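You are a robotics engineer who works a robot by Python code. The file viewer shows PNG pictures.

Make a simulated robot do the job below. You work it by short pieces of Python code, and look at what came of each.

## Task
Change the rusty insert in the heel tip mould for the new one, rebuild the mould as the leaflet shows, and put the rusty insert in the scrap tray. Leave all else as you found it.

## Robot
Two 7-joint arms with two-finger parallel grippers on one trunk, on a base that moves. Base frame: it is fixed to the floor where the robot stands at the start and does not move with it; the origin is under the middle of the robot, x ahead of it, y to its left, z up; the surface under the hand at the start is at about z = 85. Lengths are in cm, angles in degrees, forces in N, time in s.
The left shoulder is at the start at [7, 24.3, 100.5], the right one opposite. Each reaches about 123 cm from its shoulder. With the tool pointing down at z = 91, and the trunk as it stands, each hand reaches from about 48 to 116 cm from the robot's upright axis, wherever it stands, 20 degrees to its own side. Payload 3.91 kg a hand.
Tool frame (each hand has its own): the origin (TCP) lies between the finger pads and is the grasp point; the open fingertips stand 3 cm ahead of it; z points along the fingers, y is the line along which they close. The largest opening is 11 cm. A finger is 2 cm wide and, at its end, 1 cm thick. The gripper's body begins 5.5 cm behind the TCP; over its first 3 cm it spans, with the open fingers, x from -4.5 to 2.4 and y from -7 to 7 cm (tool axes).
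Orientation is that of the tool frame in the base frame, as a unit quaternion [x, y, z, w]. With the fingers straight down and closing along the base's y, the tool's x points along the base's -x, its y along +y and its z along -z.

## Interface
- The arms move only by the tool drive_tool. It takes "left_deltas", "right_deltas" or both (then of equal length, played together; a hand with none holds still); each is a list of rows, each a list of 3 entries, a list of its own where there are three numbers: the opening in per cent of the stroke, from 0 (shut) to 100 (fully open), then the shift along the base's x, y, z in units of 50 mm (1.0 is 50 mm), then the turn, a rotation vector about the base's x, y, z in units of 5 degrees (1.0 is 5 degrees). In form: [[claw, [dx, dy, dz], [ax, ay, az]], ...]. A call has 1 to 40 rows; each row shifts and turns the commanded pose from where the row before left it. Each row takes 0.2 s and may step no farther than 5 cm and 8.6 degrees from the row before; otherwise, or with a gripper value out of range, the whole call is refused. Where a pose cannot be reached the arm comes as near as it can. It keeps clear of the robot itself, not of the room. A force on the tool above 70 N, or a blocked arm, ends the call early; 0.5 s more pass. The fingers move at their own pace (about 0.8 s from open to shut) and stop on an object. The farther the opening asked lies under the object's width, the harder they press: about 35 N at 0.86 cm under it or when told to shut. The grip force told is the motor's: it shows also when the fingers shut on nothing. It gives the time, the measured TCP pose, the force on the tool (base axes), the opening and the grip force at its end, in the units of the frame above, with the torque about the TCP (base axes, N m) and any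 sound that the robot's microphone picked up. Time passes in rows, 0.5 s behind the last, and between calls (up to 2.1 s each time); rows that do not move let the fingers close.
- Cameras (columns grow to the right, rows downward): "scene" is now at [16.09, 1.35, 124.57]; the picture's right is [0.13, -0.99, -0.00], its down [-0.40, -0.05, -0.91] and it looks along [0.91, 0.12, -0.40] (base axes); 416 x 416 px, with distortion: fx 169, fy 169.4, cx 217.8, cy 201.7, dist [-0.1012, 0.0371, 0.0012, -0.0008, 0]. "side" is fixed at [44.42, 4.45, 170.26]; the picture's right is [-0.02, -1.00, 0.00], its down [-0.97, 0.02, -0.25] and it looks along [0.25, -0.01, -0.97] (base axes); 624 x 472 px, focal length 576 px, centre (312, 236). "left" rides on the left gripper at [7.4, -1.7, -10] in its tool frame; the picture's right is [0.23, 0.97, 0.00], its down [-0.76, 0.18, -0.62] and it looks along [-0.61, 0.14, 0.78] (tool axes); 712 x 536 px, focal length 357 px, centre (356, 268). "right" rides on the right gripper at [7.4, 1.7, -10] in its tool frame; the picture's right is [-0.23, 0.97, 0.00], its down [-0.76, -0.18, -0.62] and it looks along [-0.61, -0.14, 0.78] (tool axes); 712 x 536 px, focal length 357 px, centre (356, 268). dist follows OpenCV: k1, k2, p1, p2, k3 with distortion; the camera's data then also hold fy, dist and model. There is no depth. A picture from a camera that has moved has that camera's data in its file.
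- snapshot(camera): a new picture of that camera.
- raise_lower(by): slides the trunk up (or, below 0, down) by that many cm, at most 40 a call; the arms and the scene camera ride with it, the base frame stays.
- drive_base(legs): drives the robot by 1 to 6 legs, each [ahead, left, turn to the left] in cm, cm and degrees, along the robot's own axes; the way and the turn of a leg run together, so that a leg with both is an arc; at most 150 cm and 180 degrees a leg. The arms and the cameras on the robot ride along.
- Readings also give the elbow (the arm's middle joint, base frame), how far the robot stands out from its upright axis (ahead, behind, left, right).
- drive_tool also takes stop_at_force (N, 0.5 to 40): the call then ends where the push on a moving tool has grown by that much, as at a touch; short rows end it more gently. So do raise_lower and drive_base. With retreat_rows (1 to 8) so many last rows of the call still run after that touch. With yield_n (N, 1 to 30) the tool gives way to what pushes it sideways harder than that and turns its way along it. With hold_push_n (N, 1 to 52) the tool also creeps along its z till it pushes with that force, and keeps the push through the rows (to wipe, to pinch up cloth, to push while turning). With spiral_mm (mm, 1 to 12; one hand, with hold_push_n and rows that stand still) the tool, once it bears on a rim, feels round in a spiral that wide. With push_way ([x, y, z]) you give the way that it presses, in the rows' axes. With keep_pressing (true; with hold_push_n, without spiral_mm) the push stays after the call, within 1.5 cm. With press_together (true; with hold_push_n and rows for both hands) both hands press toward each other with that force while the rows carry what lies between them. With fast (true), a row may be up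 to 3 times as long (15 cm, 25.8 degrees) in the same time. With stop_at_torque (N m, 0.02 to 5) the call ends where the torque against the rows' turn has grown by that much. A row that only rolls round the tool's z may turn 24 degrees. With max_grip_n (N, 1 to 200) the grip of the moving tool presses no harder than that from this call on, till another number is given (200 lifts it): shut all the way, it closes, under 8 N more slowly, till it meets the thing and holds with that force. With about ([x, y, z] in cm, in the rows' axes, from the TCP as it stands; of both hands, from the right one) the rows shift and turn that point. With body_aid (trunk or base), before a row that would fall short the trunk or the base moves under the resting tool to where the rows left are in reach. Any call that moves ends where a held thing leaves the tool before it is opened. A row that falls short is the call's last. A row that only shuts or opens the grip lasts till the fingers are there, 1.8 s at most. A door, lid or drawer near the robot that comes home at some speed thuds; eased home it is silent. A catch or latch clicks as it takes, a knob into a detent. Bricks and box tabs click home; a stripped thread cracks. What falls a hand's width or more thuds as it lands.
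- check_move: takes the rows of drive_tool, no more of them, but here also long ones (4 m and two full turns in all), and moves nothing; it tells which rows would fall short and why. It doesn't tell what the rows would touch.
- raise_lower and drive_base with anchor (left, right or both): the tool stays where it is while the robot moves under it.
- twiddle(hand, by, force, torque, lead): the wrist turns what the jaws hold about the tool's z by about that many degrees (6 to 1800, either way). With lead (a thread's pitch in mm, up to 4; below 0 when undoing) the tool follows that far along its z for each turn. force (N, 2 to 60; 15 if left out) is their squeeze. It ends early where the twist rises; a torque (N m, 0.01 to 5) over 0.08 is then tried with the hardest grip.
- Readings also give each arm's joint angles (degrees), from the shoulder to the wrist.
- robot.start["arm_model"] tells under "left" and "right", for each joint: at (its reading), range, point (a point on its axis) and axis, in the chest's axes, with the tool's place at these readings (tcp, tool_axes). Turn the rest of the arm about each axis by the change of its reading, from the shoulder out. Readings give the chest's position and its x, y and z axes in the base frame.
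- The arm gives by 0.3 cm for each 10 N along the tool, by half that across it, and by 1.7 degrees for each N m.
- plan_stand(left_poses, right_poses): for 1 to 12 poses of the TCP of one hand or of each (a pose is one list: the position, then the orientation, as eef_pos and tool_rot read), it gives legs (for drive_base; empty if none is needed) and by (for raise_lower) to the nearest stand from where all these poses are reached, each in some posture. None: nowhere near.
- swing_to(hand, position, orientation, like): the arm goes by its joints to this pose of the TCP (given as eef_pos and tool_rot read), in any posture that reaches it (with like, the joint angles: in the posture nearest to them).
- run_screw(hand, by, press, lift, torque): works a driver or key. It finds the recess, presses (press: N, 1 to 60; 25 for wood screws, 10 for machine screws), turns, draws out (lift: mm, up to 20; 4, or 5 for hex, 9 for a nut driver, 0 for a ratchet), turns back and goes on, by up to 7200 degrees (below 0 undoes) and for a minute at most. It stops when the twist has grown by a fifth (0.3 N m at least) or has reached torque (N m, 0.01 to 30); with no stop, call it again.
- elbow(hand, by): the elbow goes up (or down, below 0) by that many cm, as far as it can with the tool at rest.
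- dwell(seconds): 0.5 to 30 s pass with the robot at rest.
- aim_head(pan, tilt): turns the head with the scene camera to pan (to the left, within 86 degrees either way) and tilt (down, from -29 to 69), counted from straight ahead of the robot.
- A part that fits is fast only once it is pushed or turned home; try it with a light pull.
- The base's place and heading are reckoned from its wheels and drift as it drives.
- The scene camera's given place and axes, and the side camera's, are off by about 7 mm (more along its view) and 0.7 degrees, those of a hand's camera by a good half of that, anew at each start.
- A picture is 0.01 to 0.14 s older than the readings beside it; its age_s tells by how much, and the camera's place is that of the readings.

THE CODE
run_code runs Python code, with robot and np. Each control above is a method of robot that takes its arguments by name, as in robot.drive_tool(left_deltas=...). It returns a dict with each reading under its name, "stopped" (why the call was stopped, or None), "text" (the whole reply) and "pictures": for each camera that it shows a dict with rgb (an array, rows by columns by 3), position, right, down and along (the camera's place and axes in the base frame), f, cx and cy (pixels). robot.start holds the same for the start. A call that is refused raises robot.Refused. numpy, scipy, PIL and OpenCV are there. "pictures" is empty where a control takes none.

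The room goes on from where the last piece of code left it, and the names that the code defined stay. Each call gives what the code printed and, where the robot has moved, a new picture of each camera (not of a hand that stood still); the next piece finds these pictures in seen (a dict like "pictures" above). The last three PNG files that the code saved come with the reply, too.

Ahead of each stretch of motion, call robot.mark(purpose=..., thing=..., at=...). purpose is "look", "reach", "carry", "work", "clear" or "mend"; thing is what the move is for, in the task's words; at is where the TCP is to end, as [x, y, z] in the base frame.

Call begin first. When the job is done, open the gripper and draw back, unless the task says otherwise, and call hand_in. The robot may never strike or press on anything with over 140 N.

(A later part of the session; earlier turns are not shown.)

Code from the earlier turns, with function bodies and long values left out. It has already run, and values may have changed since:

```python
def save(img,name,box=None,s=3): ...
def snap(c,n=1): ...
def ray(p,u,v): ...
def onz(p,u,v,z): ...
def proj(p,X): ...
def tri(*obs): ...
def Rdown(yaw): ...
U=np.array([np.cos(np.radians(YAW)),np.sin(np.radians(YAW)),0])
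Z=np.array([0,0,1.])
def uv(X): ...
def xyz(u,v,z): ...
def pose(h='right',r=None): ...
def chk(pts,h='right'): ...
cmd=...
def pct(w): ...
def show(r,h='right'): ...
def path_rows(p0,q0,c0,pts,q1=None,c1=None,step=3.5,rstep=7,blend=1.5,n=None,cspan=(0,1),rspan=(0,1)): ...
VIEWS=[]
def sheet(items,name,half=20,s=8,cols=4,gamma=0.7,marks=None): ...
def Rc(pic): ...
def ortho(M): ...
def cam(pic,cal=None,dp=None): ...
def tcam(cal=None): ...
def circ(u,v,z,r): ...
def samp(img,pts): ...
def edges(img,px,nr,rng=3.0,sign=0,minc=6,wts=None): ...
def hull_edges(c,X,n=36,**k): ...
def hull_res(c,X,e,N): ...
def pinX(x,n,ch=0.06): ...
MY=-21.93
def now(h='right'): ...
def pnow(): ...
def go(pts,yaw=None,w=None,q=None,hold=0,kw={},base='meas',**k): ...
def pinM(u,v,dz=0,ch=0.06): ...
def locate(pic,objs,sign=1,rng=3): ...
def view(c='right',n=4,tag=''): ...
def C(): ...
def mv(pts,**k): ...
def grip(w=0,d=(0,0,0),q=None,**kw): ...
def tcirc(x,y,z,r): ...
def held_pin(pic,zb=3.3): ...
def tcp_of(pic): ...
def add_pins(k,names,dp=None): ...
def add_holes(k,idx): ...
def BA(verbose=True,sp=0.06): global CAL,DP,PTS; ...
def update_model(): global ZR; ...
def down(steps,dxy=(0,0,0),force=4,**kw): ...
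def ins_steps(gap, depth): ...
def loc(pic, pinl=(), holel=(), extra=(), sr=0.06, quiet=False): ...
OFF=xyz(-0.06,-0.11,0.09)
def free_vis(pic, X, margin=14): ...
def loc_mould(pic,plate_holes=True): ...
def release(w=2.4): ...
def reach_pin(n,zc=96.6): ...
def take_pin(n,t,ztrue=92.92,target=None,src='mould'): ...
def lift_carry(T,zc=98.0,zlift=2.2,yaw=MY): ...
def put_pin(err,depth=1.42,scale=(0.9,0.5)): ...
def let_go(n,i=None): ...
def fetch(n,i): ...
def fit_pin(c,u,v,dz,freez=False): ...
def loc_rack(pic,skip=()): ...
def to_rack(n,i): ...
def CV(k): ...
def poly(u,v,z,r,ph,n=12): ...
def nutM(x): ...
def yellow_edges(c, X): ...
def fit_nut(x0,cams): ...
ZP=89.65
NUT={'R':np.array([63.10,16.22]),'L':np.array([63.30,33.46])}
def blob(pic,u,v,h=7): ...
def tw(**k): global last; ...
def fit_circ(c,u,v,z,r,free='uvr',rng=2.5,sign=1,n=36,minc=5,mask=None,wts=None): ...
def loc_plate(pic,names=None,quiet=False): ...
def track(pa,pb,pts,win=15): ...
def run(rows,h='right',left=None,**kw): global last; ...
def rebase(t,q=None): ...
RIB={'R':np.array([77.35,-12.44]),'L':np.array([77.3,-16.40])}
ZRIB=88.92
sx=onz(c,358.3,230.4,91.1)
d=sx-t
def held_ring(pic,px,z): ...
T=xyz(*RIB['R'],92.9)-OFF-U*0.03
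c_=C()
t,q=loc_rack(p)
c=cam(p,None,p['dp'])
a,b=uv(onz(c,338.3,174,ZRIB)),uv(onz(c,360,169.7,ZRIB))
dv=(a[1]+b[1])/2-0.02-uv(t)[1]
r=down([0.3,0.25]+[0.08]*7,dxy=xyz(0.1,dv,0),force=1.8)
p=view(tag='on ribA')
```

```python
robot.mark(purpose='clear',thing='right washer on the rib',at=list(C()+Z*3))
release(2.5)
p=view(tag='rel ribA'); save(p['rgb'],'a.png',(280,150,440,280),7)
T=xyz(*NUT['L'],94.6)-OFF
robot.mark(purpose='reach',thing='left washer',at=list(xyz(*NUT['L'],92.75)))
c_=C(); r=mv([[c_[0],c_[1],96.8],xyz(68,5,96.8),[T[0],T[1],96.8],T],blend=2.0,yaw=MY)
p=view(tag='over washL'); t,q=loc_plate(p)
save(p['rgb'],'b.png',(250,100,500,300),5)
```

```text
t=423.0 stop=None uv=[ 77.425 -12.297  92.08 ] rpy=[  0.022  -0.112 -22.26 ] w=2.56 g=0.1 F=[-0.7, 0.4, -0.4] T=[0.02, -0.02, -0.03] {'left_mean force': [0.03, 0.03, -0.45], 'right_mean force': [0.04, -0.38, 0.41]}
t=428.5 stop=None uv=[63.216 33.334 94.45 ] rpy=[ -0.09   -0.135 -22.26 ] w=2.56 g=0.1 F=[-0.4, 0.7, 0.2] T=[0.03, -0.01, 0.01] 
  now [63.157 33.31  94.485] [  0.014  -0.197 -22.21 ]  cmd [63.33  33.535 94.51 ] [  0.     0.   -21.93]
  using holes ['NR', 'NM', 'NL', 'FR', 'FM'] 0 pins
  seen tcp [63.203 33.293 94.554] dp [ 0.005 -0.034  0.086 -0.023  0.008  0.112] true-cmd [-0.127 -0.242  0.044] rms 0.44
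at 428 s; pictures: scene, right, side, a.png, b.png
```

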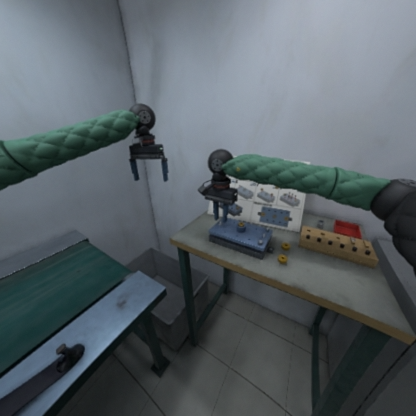

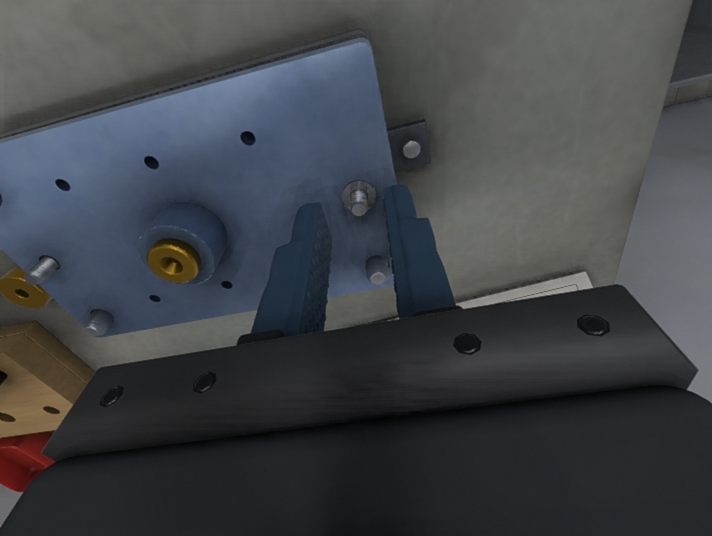

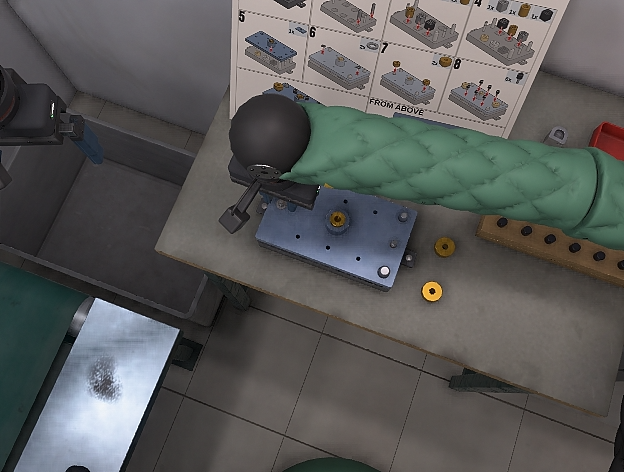

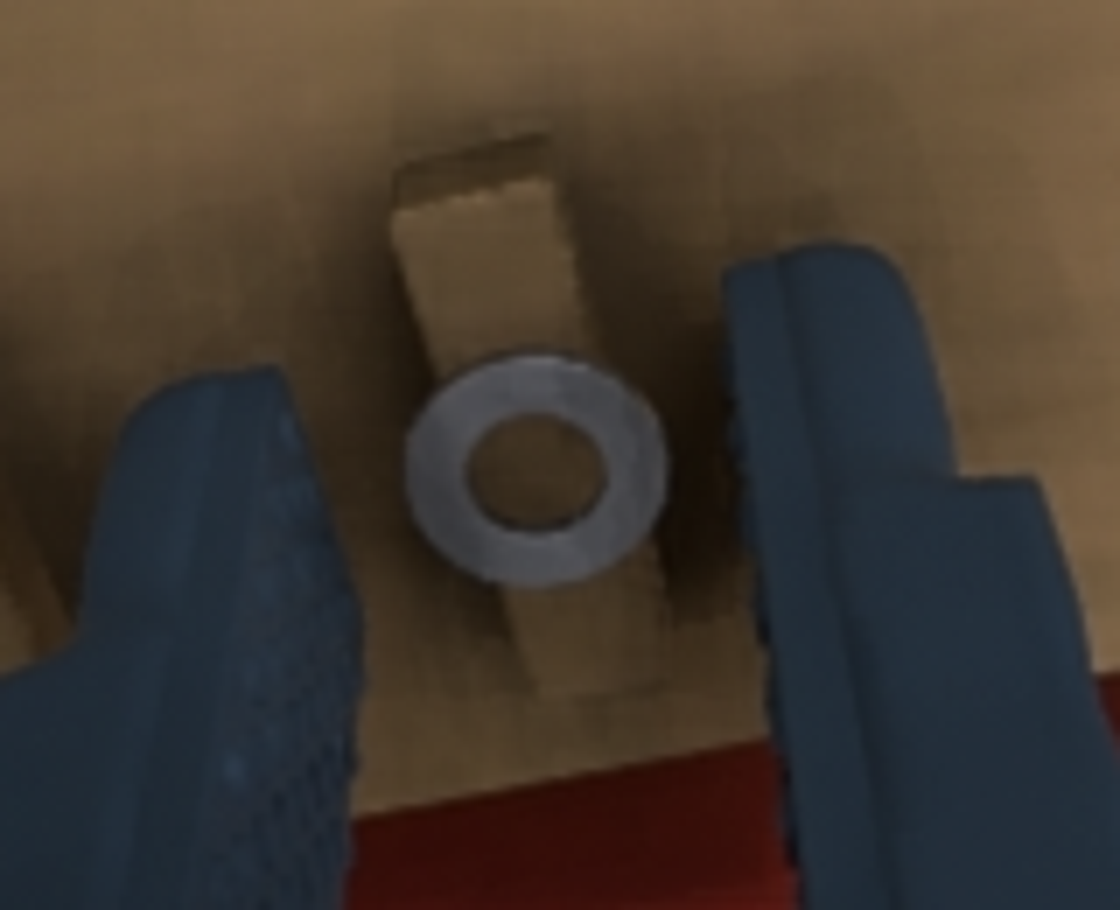

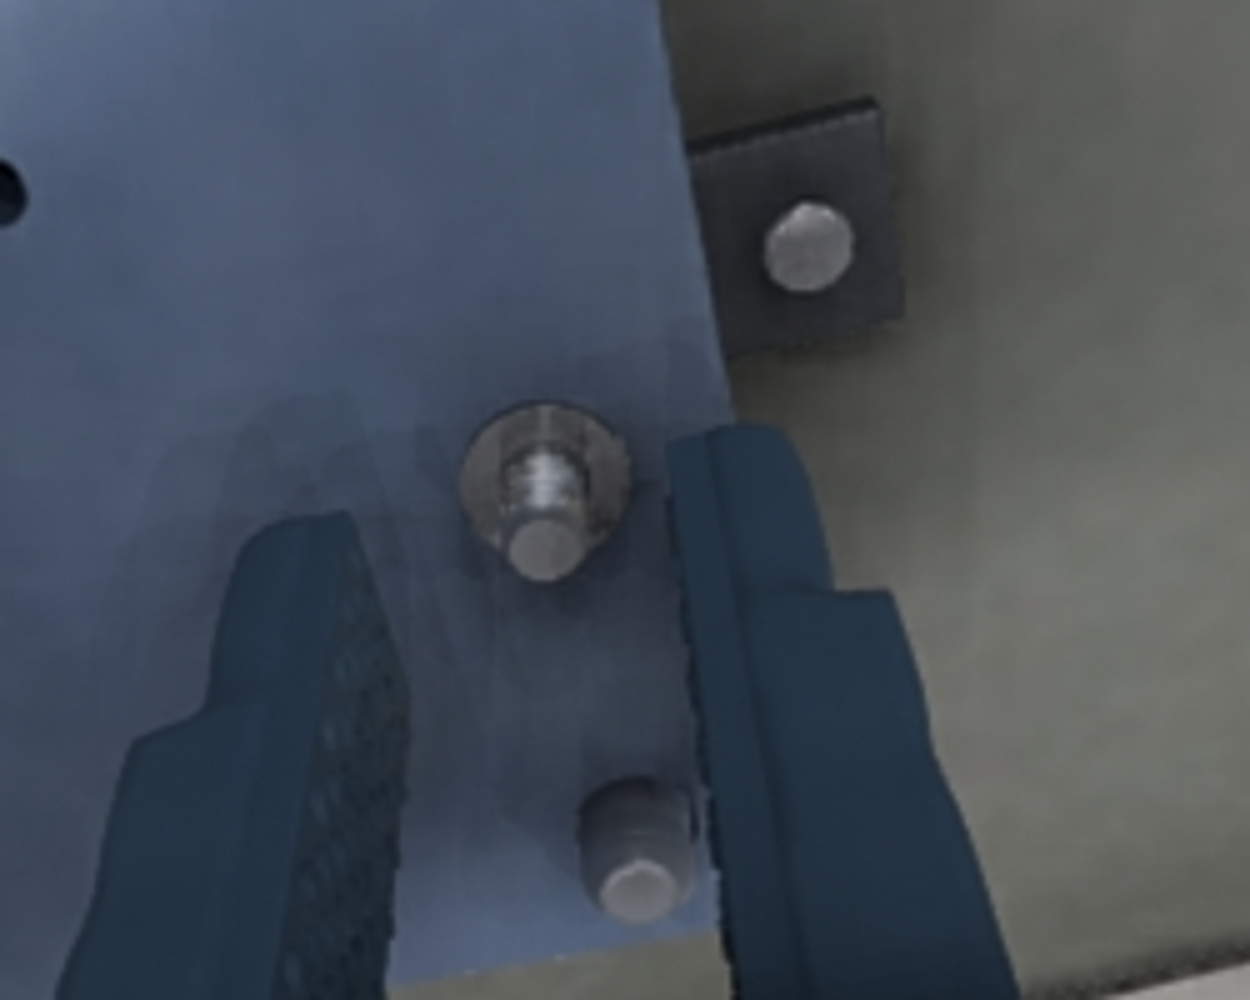

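```python
c=cam(p,None,p['dp']); sx=onz(c,359.1,210.1,91.1); print('stud',uv(sx))
d=sx-t; d[2]=0
r=down([0.5,0.5,0.4,0.2]+[0.08]*7,dxy=d*0.75,force=2.5)
assert r['stopped']
p=view(tag='touch L'); t,q=loc_plate(p); c=cam(p,None,p['dp'])
x,rms,n=fit_circ(c,*uv(sx)[:2],91.1,.29,free='uv',sign=-1,rng=3,mask=lambda e,N:N[:,1]>-0.3); print(x,rms,n)
d=xyz(x[0],x[1],0)-t; d[2]=0; print(uv(d))
save(p['rgb'],'a.png',(280,150,440,280),7)
assert np.linalg.norm(d)<0.2
r=grip(0,d=d*0.9 if np.linalg.norm(d)>0.04 else (0,0,0),max_grip_n=15)
if 1.3<r['right_width']<1.7:
    robot.mark(purpose='carry',thing='left washer to the rack',at=list(xyz(*RIB['L'],92.05)))
    r=down([-0.15]*2+[-0.3]*6,force=6)
    p=view(tag='lift washL'); save(p['rgb'],'b.png',(280,150,440,280),7)
```

```text
stud [63.255 33.41  91.1  ]
t=430.9 stop=stopped in row 10 (right hand): the force on the tool changed by as much as was asked; the commanded pose now lies on the row's line, as far along as the tool got uv=[63.233 33.427 92.8  ] rpy=[  0.022  -0.112 -22.26 ] w=2.57 g=0.3 F=[-0.3, 1.8, 1.1] T=[0.06, 0.01, 0.03] 
  now [63.185 33.365 92.714] [ -0.06   -0.093 -22.248]  cmd [63.369 33.623 92.666] [  0.     0.   -21.93]
  using holes ['NR', 'NM', 'NL', 'FR', 'FM'] 0 pins
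  seen tcp [63.249 33.408 92.79 ] dp [ 0.042 -0.003  0.033 -0.016  0.001  0.189] true-cmd [-0.12  -0.215  0.124] rms 0.58
[63.269 33.396 91.1    0.29 ] 0.7473978546153505 21
[ 0.02  -0.012  0.   ]
t=432.0 stop=None uv=[63.277 33.423 92.8  ] rpy=[ -0.09   -0.135 -22.26 ] w=1.46 g=13.4 F=[-0.8, -0.6, 1.5] T=[0.03, 0.0, 0.02] {'left_mean force': [0.23, 0.08, -0.11], 'right_mean force': [-0.26, 0.1, 1.83]}
t=434.0 stop=None uv=[63.33  33.454 94.84 ] rpy=[  0.044  -0.225 -22.26 ] w=1.45 g=13.3 F=[0.7, -0.2, 0.2] T=[-0.02, 0.03, 0.03] 
  now [63.277 33.429 94.815] [ -0.008  -0.193 -22.119]  cmd [63.369 33.623 94.766] [  0.     0.   -21.93]
at 434 s; pictures: scene, right, side, a.png, b.png
```

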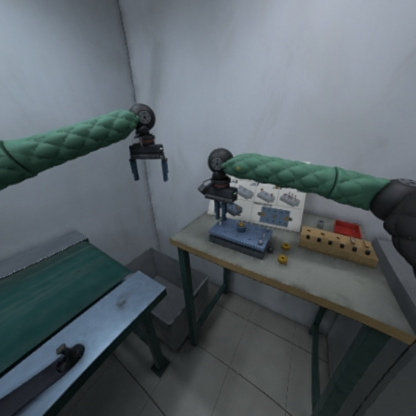

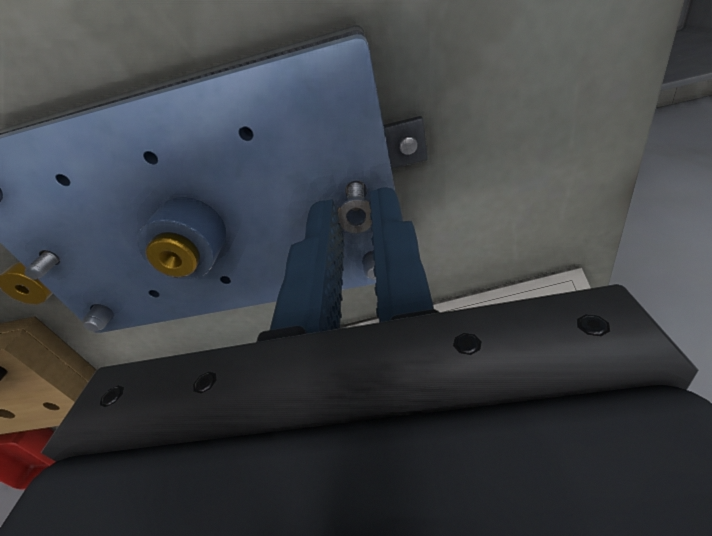

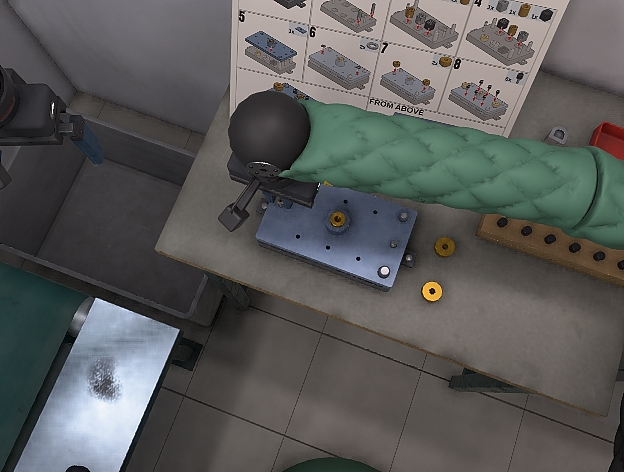

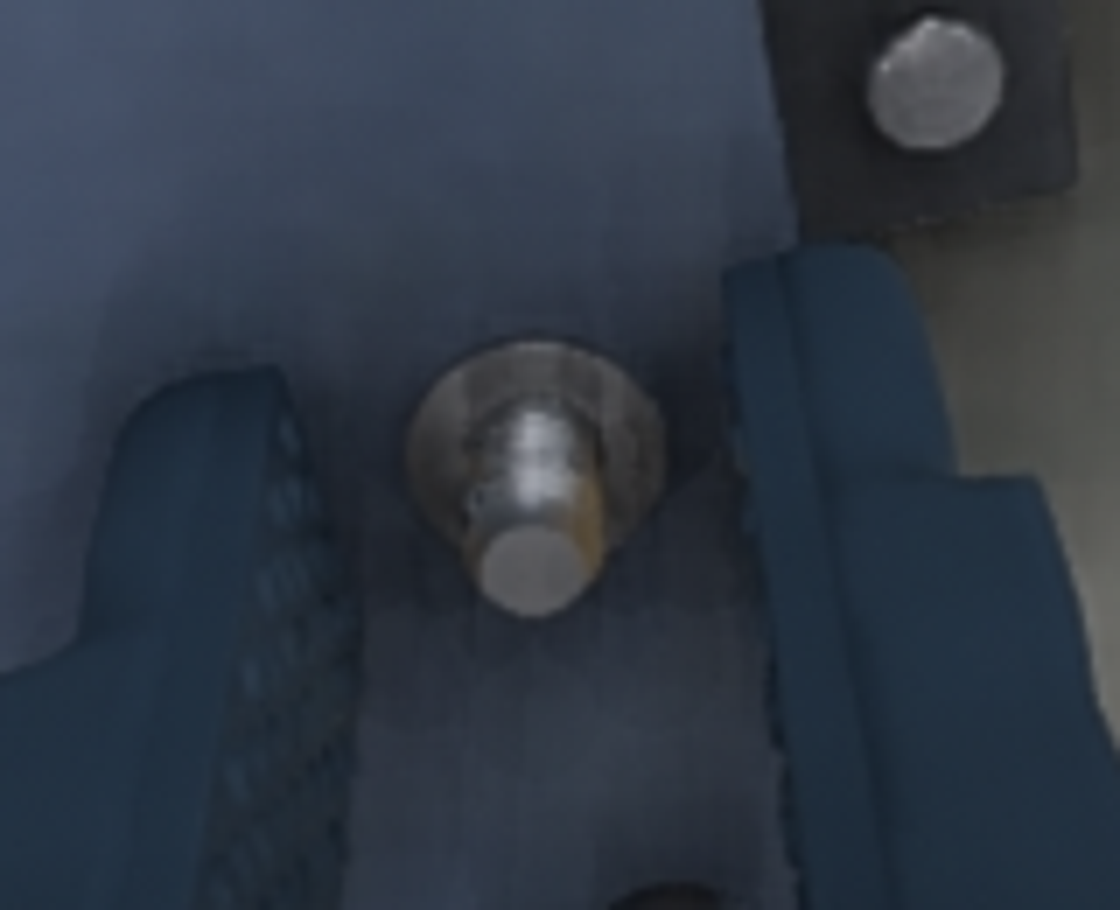

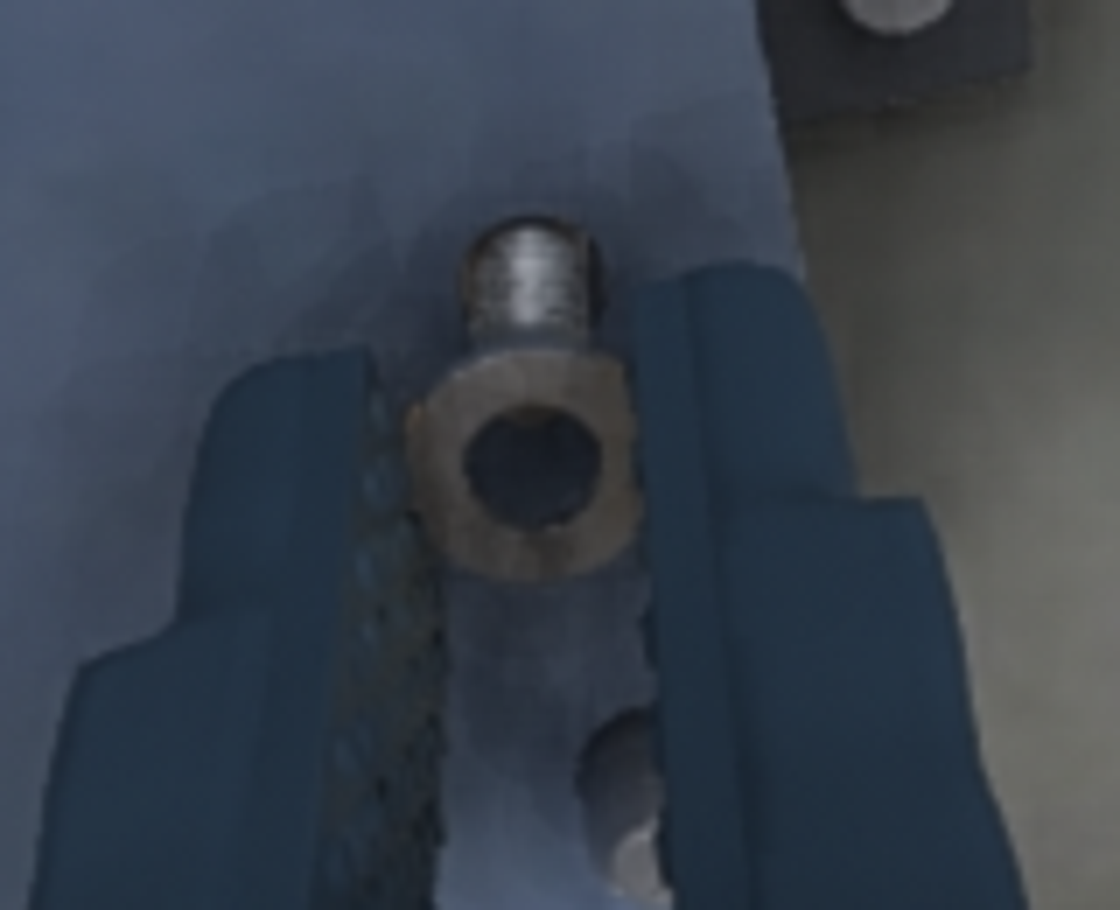

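```python
T=xyz(77.44,-12.254-3.97,92.8)
c_=C(); r=mv([[c_[0],c_[1],96.9],xyz(68,5,96.9),[T[0],T[1],96.5],T],blend=1.8,step=3.2)
p=view(tag='over ribB'); t,q=loc_rack(p)
save(p['rgb'],'a.png',(280,150,480,280),7)
```

```text
t=440.1 stop=None uv=[ 77.282 -16.209  92.93 ] rpy=[  0.022  -0.112 -22.26 ] w=1.45 g=13.2 F=[-0.4, -0.4, 0.2] T=[-0.03, 0.03, 0.01] 
  now [ 77.328 -16.393  93.075] [ -0.078  -0.097 -22.198]  cmd [ 77.44  -16.224  92.8  ] [  0.     0.   -21.93]
  using 2 pins 0 holes
  seen tcp [ 77.204 -16.357  92.839] dp [-0.115 -0.015 -0.164 -0.003 -0.008 -0.006] true-cmd [-0.236 -0.133  0.039] rms 1.16
at 440 s; pictures: scene, right, side, a.png
```

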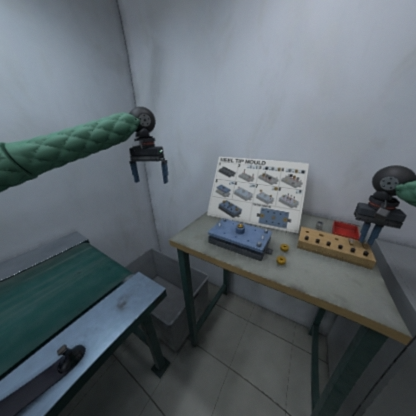

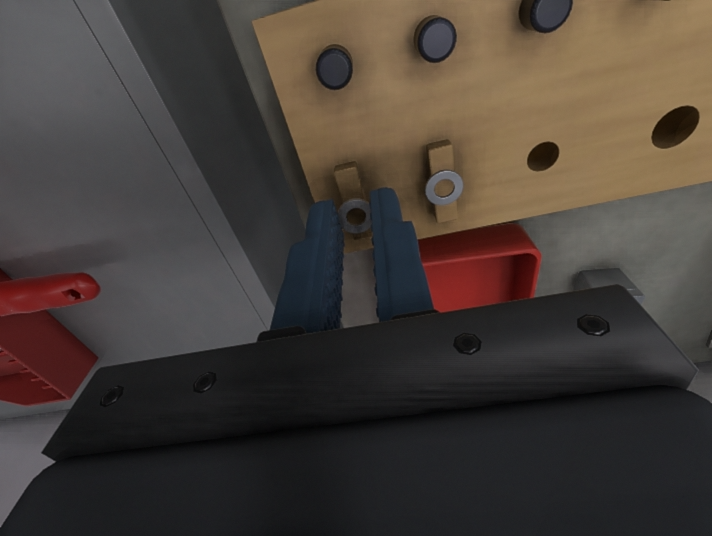

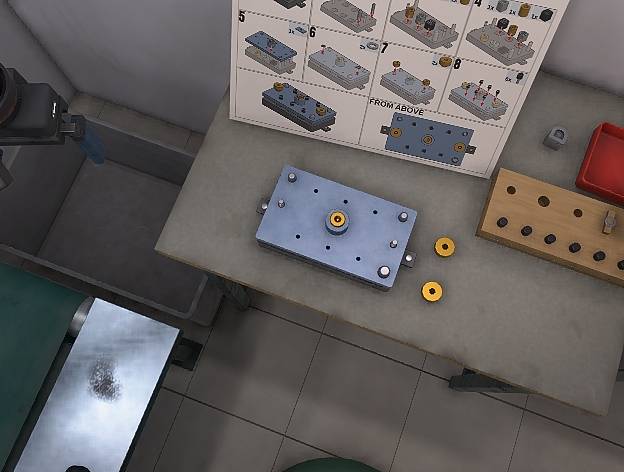

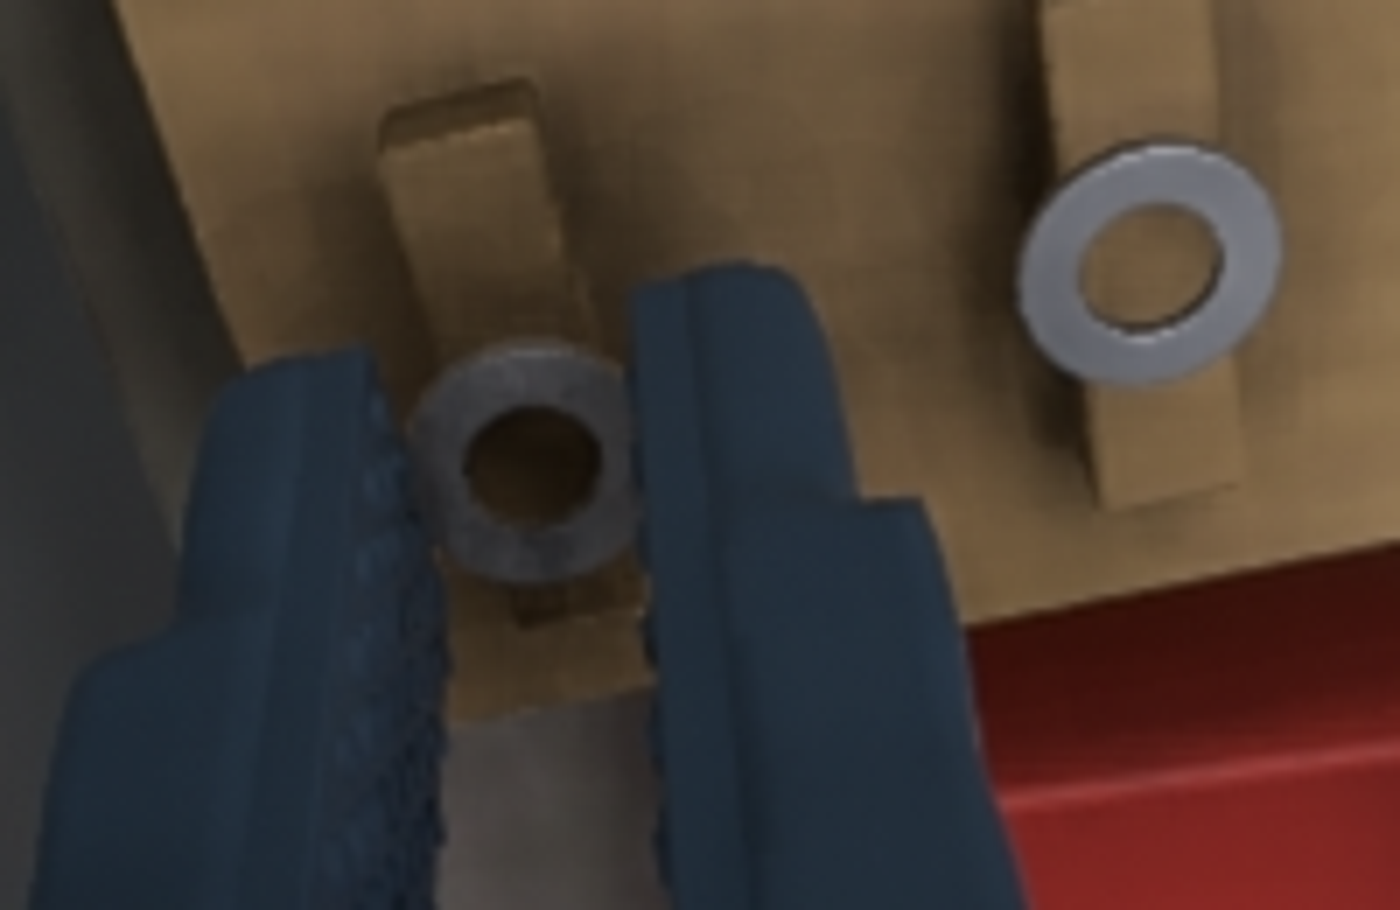

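```python
c=cam(p,None,p['dp']); a,b=uv(onz(c,334.6,171.6,ZRIB)),uv(onz(c,356.4,166.6,ZRIB)); dv=(a[1]+b[1])/2-0.02-uv(t)[1]; print(a,b,dv)
WASH={'R':uv(onz(c,444.3,187.9,ZRIB+.15))}; print(WASH)
r=down([0.3,0.25]+[0.08]*7,dxy=xyz(0.03,dv,0),force=1.8)
assert r['stopped']
robot.mark(purpose='clear',thing='left washer on the rib',at=list(C()+Z*3))
release(2.5)
p=view(tag='rel ribB'); loc_rack(p); save(p['rgb'],'a.png',(280,150,480,280),7)
tag={pv['tag']:k for k,pv in enumerate(VIEWS)}
ks=[tag['over FR'],tag['over nutR'],tag['over washR'],4]
its=[];mk=[]
for k in ks:
    c=CV(k); X=np.r_[circ(63.18,24.835,92.05,1.7)[::4],circ(63.18,24.835,ZP,1.7)[::4]]; P2=proj(c,X); its.append((VIEWS[k],*P2.mean(0),k)); mk.append(P2)
sheet(its,'b.png',half=70,s=5,cols=2,marks=mk)
```

```text
[ 75.466 -16.863  88.92 ] [ 75.479 -15.917  88.92 ] -0.0534912224430677
{'R': array([ 77.275, -12.467,  89.07 ])}
t=442.2 stop=stopped in row 8 (right hand): the force on the tool changed by as much as was asked; the commanded pose now lies on the row's line, as far along as the tool got uv=[ 77.225 -16.392  92.08 ] rpy=[  0.022  -0.112 -22.26 ] w=1.45 g=13.0 F=[0.1, 1.1, 1.7] T=[0.03, -0.02, 0.02] 
  now [ 77.285 -16.378  92.074] [  0.006  -0.188 -22.274]  cmd [ 77.47  -16.277  91.989] [  0.     0.   -21.93]
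t=443.3 stop=None uv=[ 77.292 -16.398  92.1  ] rpy=[  0.135  -0.09  -22.26 ] w=2.52 g=0.0 F=[0.2, -1.0, 0.4] T=[-0.01, -0.03, 0.02] {'left_mean force': [0.15, 0.0, -0.14], 'right_mean force': [0.43, 0.02, 0.1]}
  using 2 pins 0 holes
  seen tcp [ 77.204 -16.51   91.96 ] dp [-0.192 -0.039 -0.061 -0.004 -0.007 -0.001] true-cmd [-0.266 -0.232 -0.029] rms 1.3
at 443 s; pictures: scene, right, side, a.png, b.png
```

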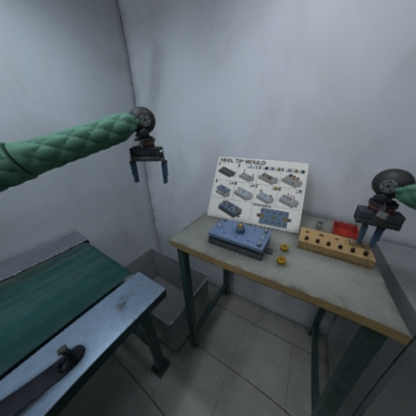

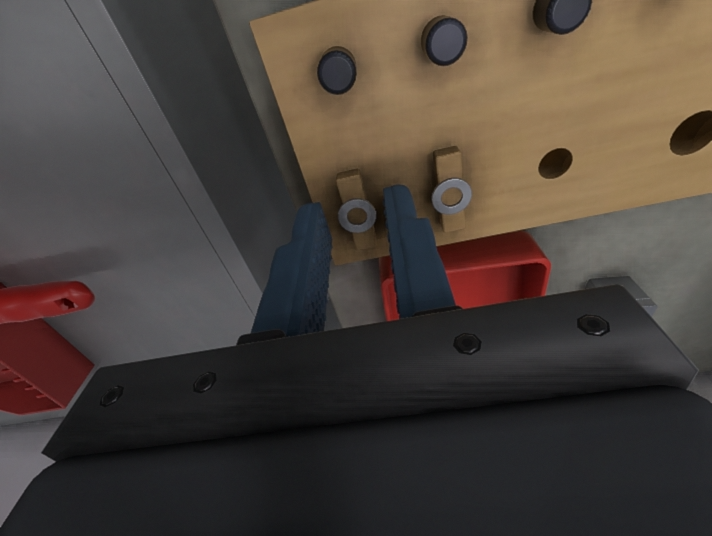

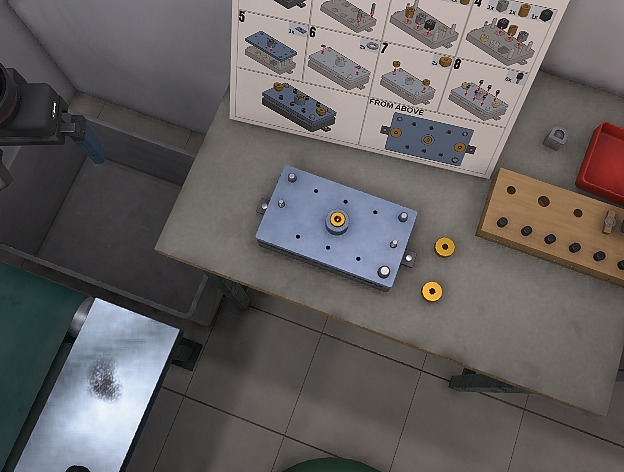

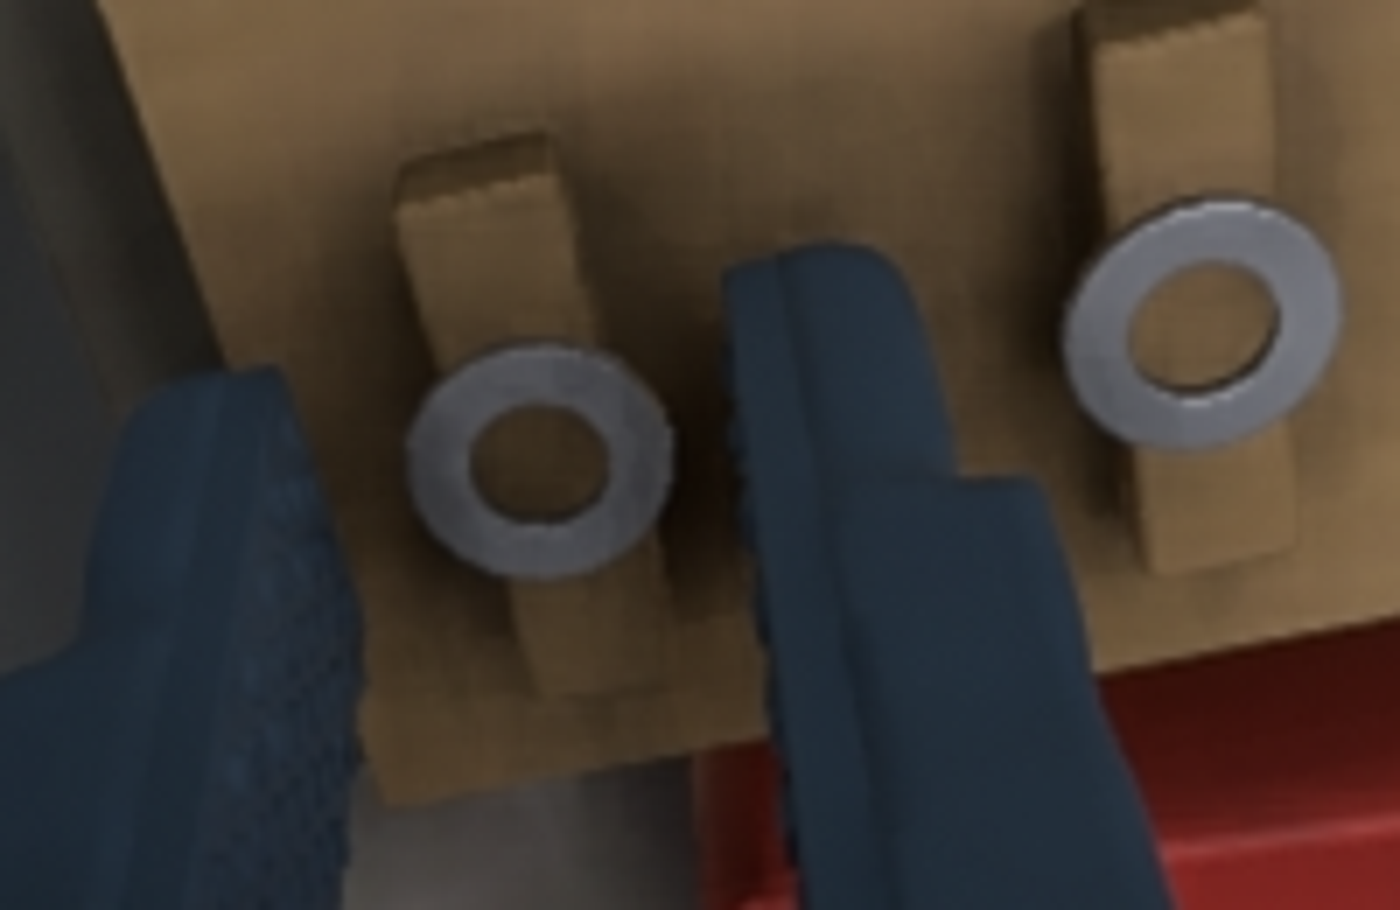

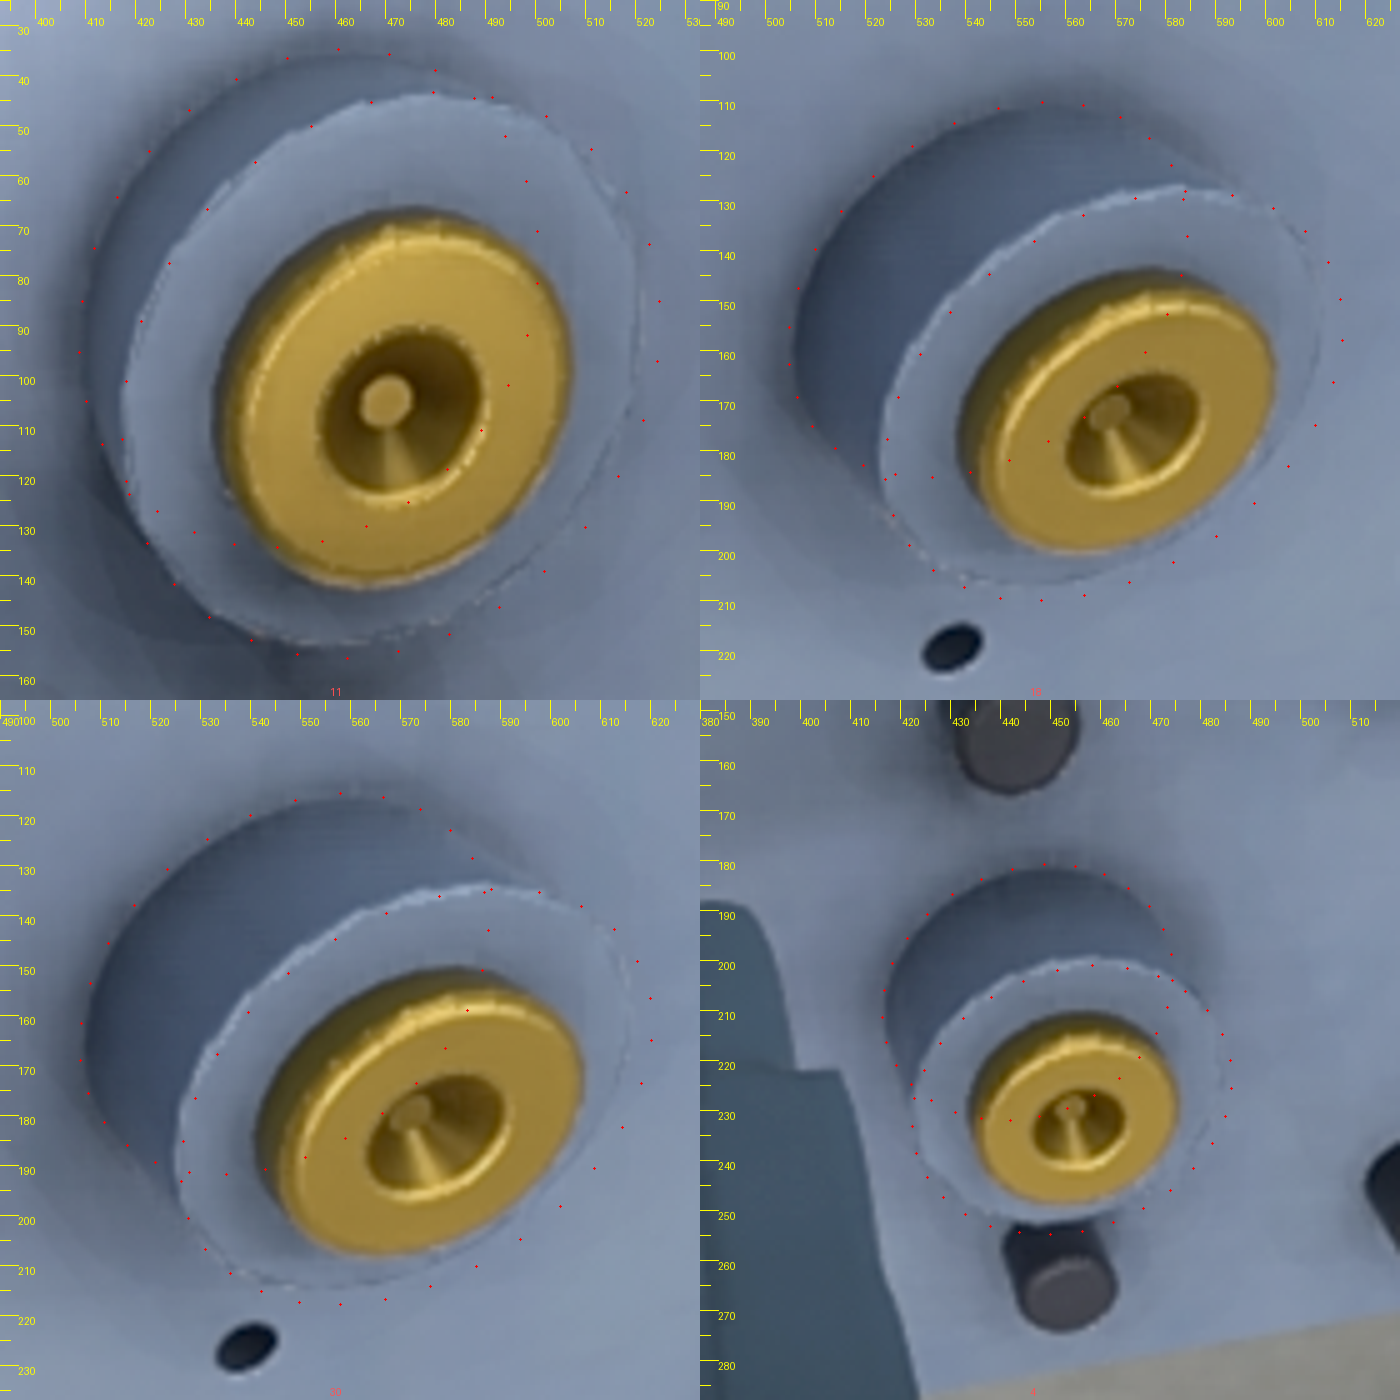

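```python
c=cam(p,None,p['dp']); WASH['L']=uv(onz(c,357.1,216.1,ZRIB+.15)); print(WASH, uv(onz(c,451.8,196.5,ZRIB+.15)))
CEN=np.array([63.18,24.835]); OFF=xyz(-0.11,-0.16,0.08)
T=xyz(*CEN,95.2)-OFF
robot.mark(purpose='reach',thing='top plate by its boss',at=list(xyz(*CEN,93.1)))
c_=C(); r=mv([[c_[0],c_[1],97.2],xyz(67,5,97.2),[T[0],T[1],97.2],T],blend=2.0,yaw=MY+0.25,w=4.8,cspan=(0.25,1))
p=view(tag='over boss'); t,q=loc_plate(p)
save(p['rgb'],'b.png',None,2)
```

```text
{'R': array([ 77.275, -12.467,  89.07 ]), 'L': array([ 77.208, -16.471,  89.07 ])} [ 77.283 -12.476  89.07 ]
t=448.5 stop=None uv=[63.063 24.843 95.16 ] rpy=[  0.135  -0.09  -22.26 ] w=4.82 g=0.2 F=[0.2, 0.3, 1.3] T=[-0.04, 0.01, -0.02] 
  now [63.086 24.63  94.972] [  0.1     0.041 -22.353]  cmd [63.29  24.995 95.12 ] [  0.     0.   -21.68]
  using holes ['NR', 'NM', 'NL', 'FM'] 0 pins
  seen tcp [63.127 24.781 95.09 ] dp [ 0.066  0.023  0.024 -0.013 -0.006  0.322] true-cmd [-0.163 -0.214 -0.03 ] rms 0.95
at 449 s; pictures: scene, right, side, b.png
```

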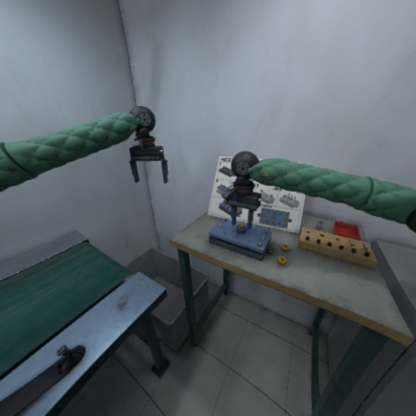

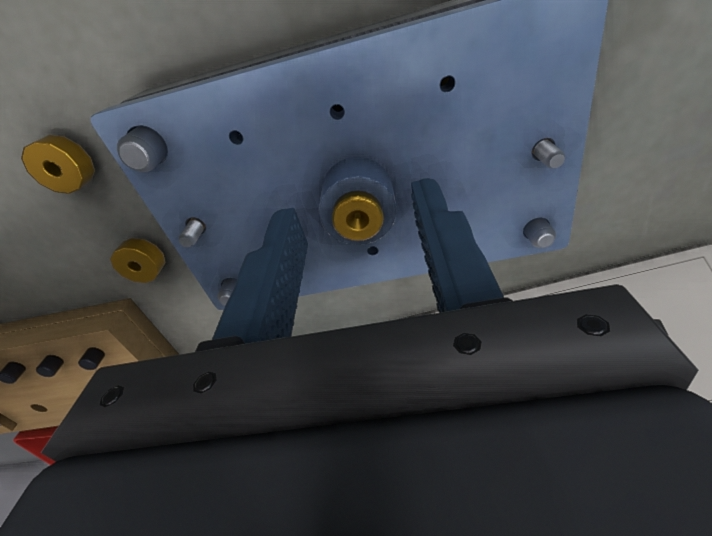

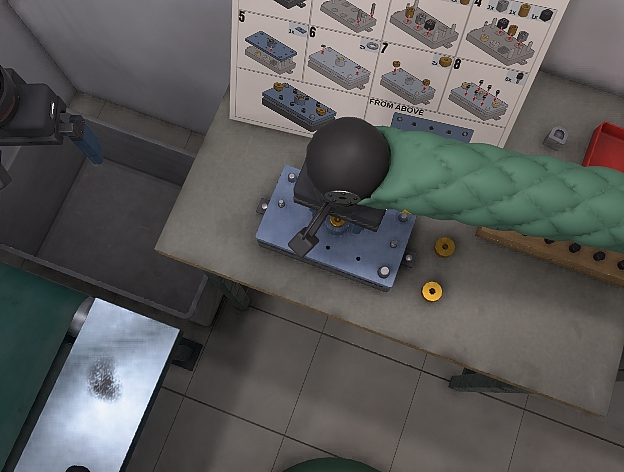

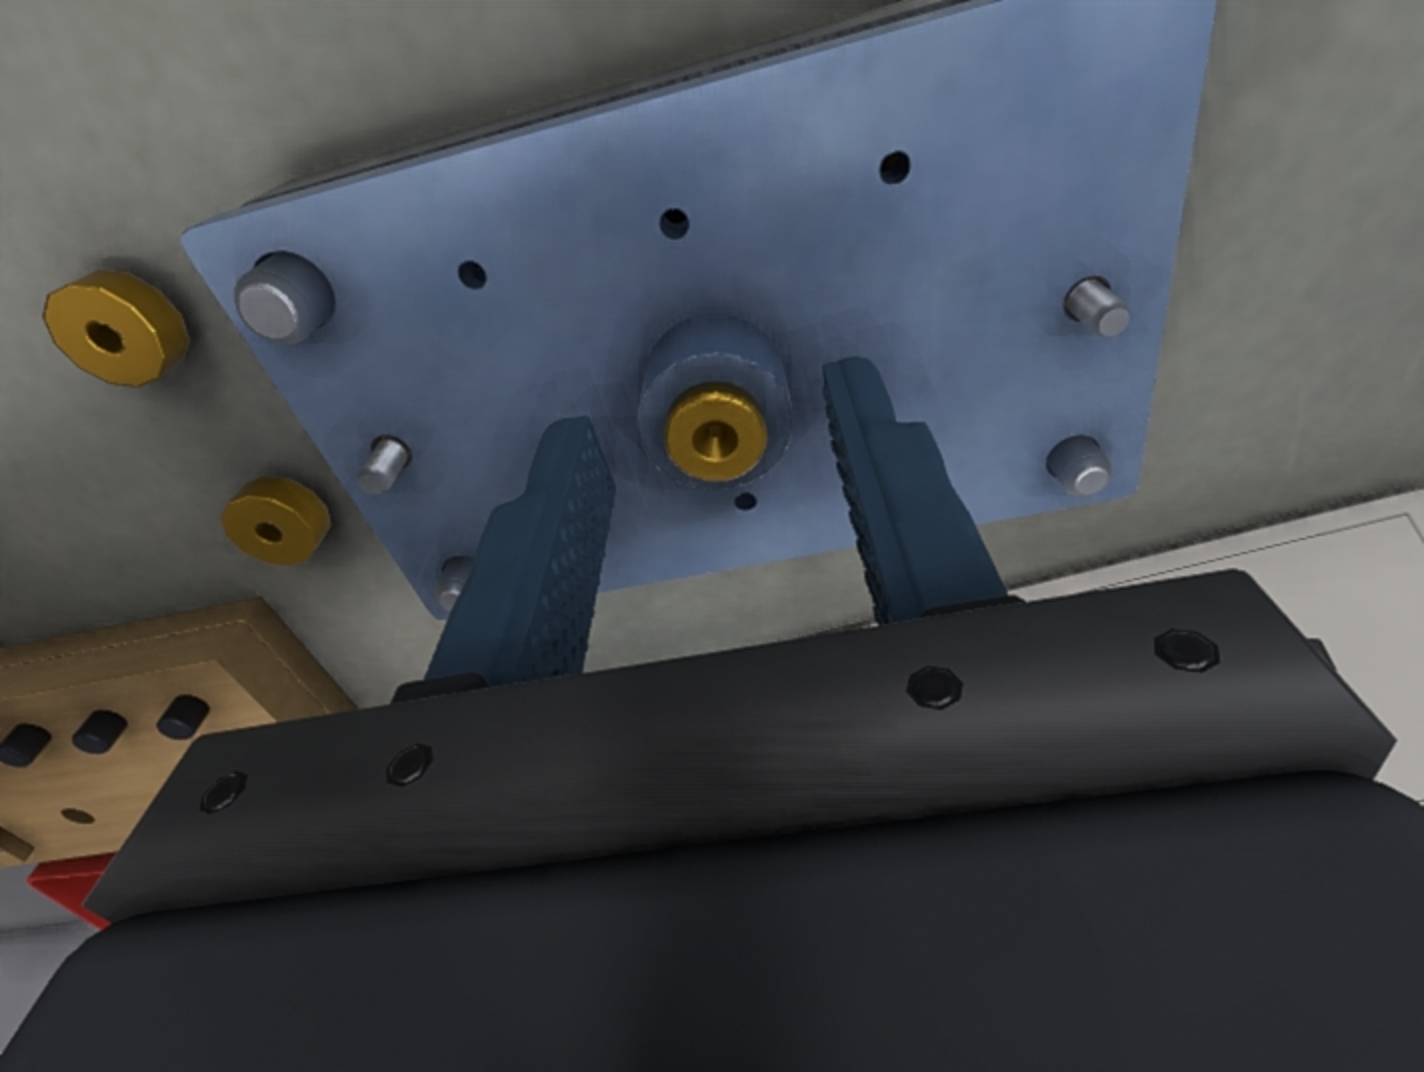

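```python
c=cam(p,None,p['dp']); sp=onz(c,357.8,219.5,92.45); print(uv(sp))
off=0.7*(t-C())+0.3*OFF
d=xyz(*CEN,93.12)-off-C(); cc=cmd['right'][2]
r=run([[cc,list(d*f/5),[0,0,0]] for f in(.35,.4,.25)]+[[0,[0,0,0],[0,0,0]]],max_grip_n=200)
p=view(tag='grip boss'); t,q=loc_plate(p); vgb=p
assert 3.0<r['right_width']<3.5
robot.mark(purpose='carry',thing='top plate to the bench',at=list(xyz(60.3,-6.5,89.3)))
r=down([-0.15]*3+[-0.25]*3,force=32)
p=view(tag='plate up 1'); save(p['rgb'],'a.png',(40,0,660,330),2.3)
```

```text
[63.146 24.845 92.45 ]
t=450.4 stop=None uv=[63.134 24.935 93.05 ] rpy=[  0.      0.    -21.676] w=3.38 g=34.9 F=[-1.7, -0.6, 2.2] T=[-0.06, -0.01, 0.04] 
  using holes ['NR', 'NM', 'NL', 'FM'] 0 pins
  seen tcp [63.155 24.836 93.11 ] dp [-0.034 -0.05  -0.003 -0.018 -0.001  0.223] true-cmd [-0.172 -0.197 -0.007] rms 0.72
t=452.1 stop=None uv=[63.117 24.897 94.34 ] rpy=[ -0.022   0.113 -21.676] w=3.38 g=34.6 F=[-0.7, 0.1, -8.1] T=[0.0, 0.03, -0.01] 
  now [63.2   24.834 94.239] [ -0.11    0.034 -21.779]  cmd [63.327 25.033 94.317] [  0.     0.   -21.68]
at 452 s; pictures: scene, right, side, a.png
```

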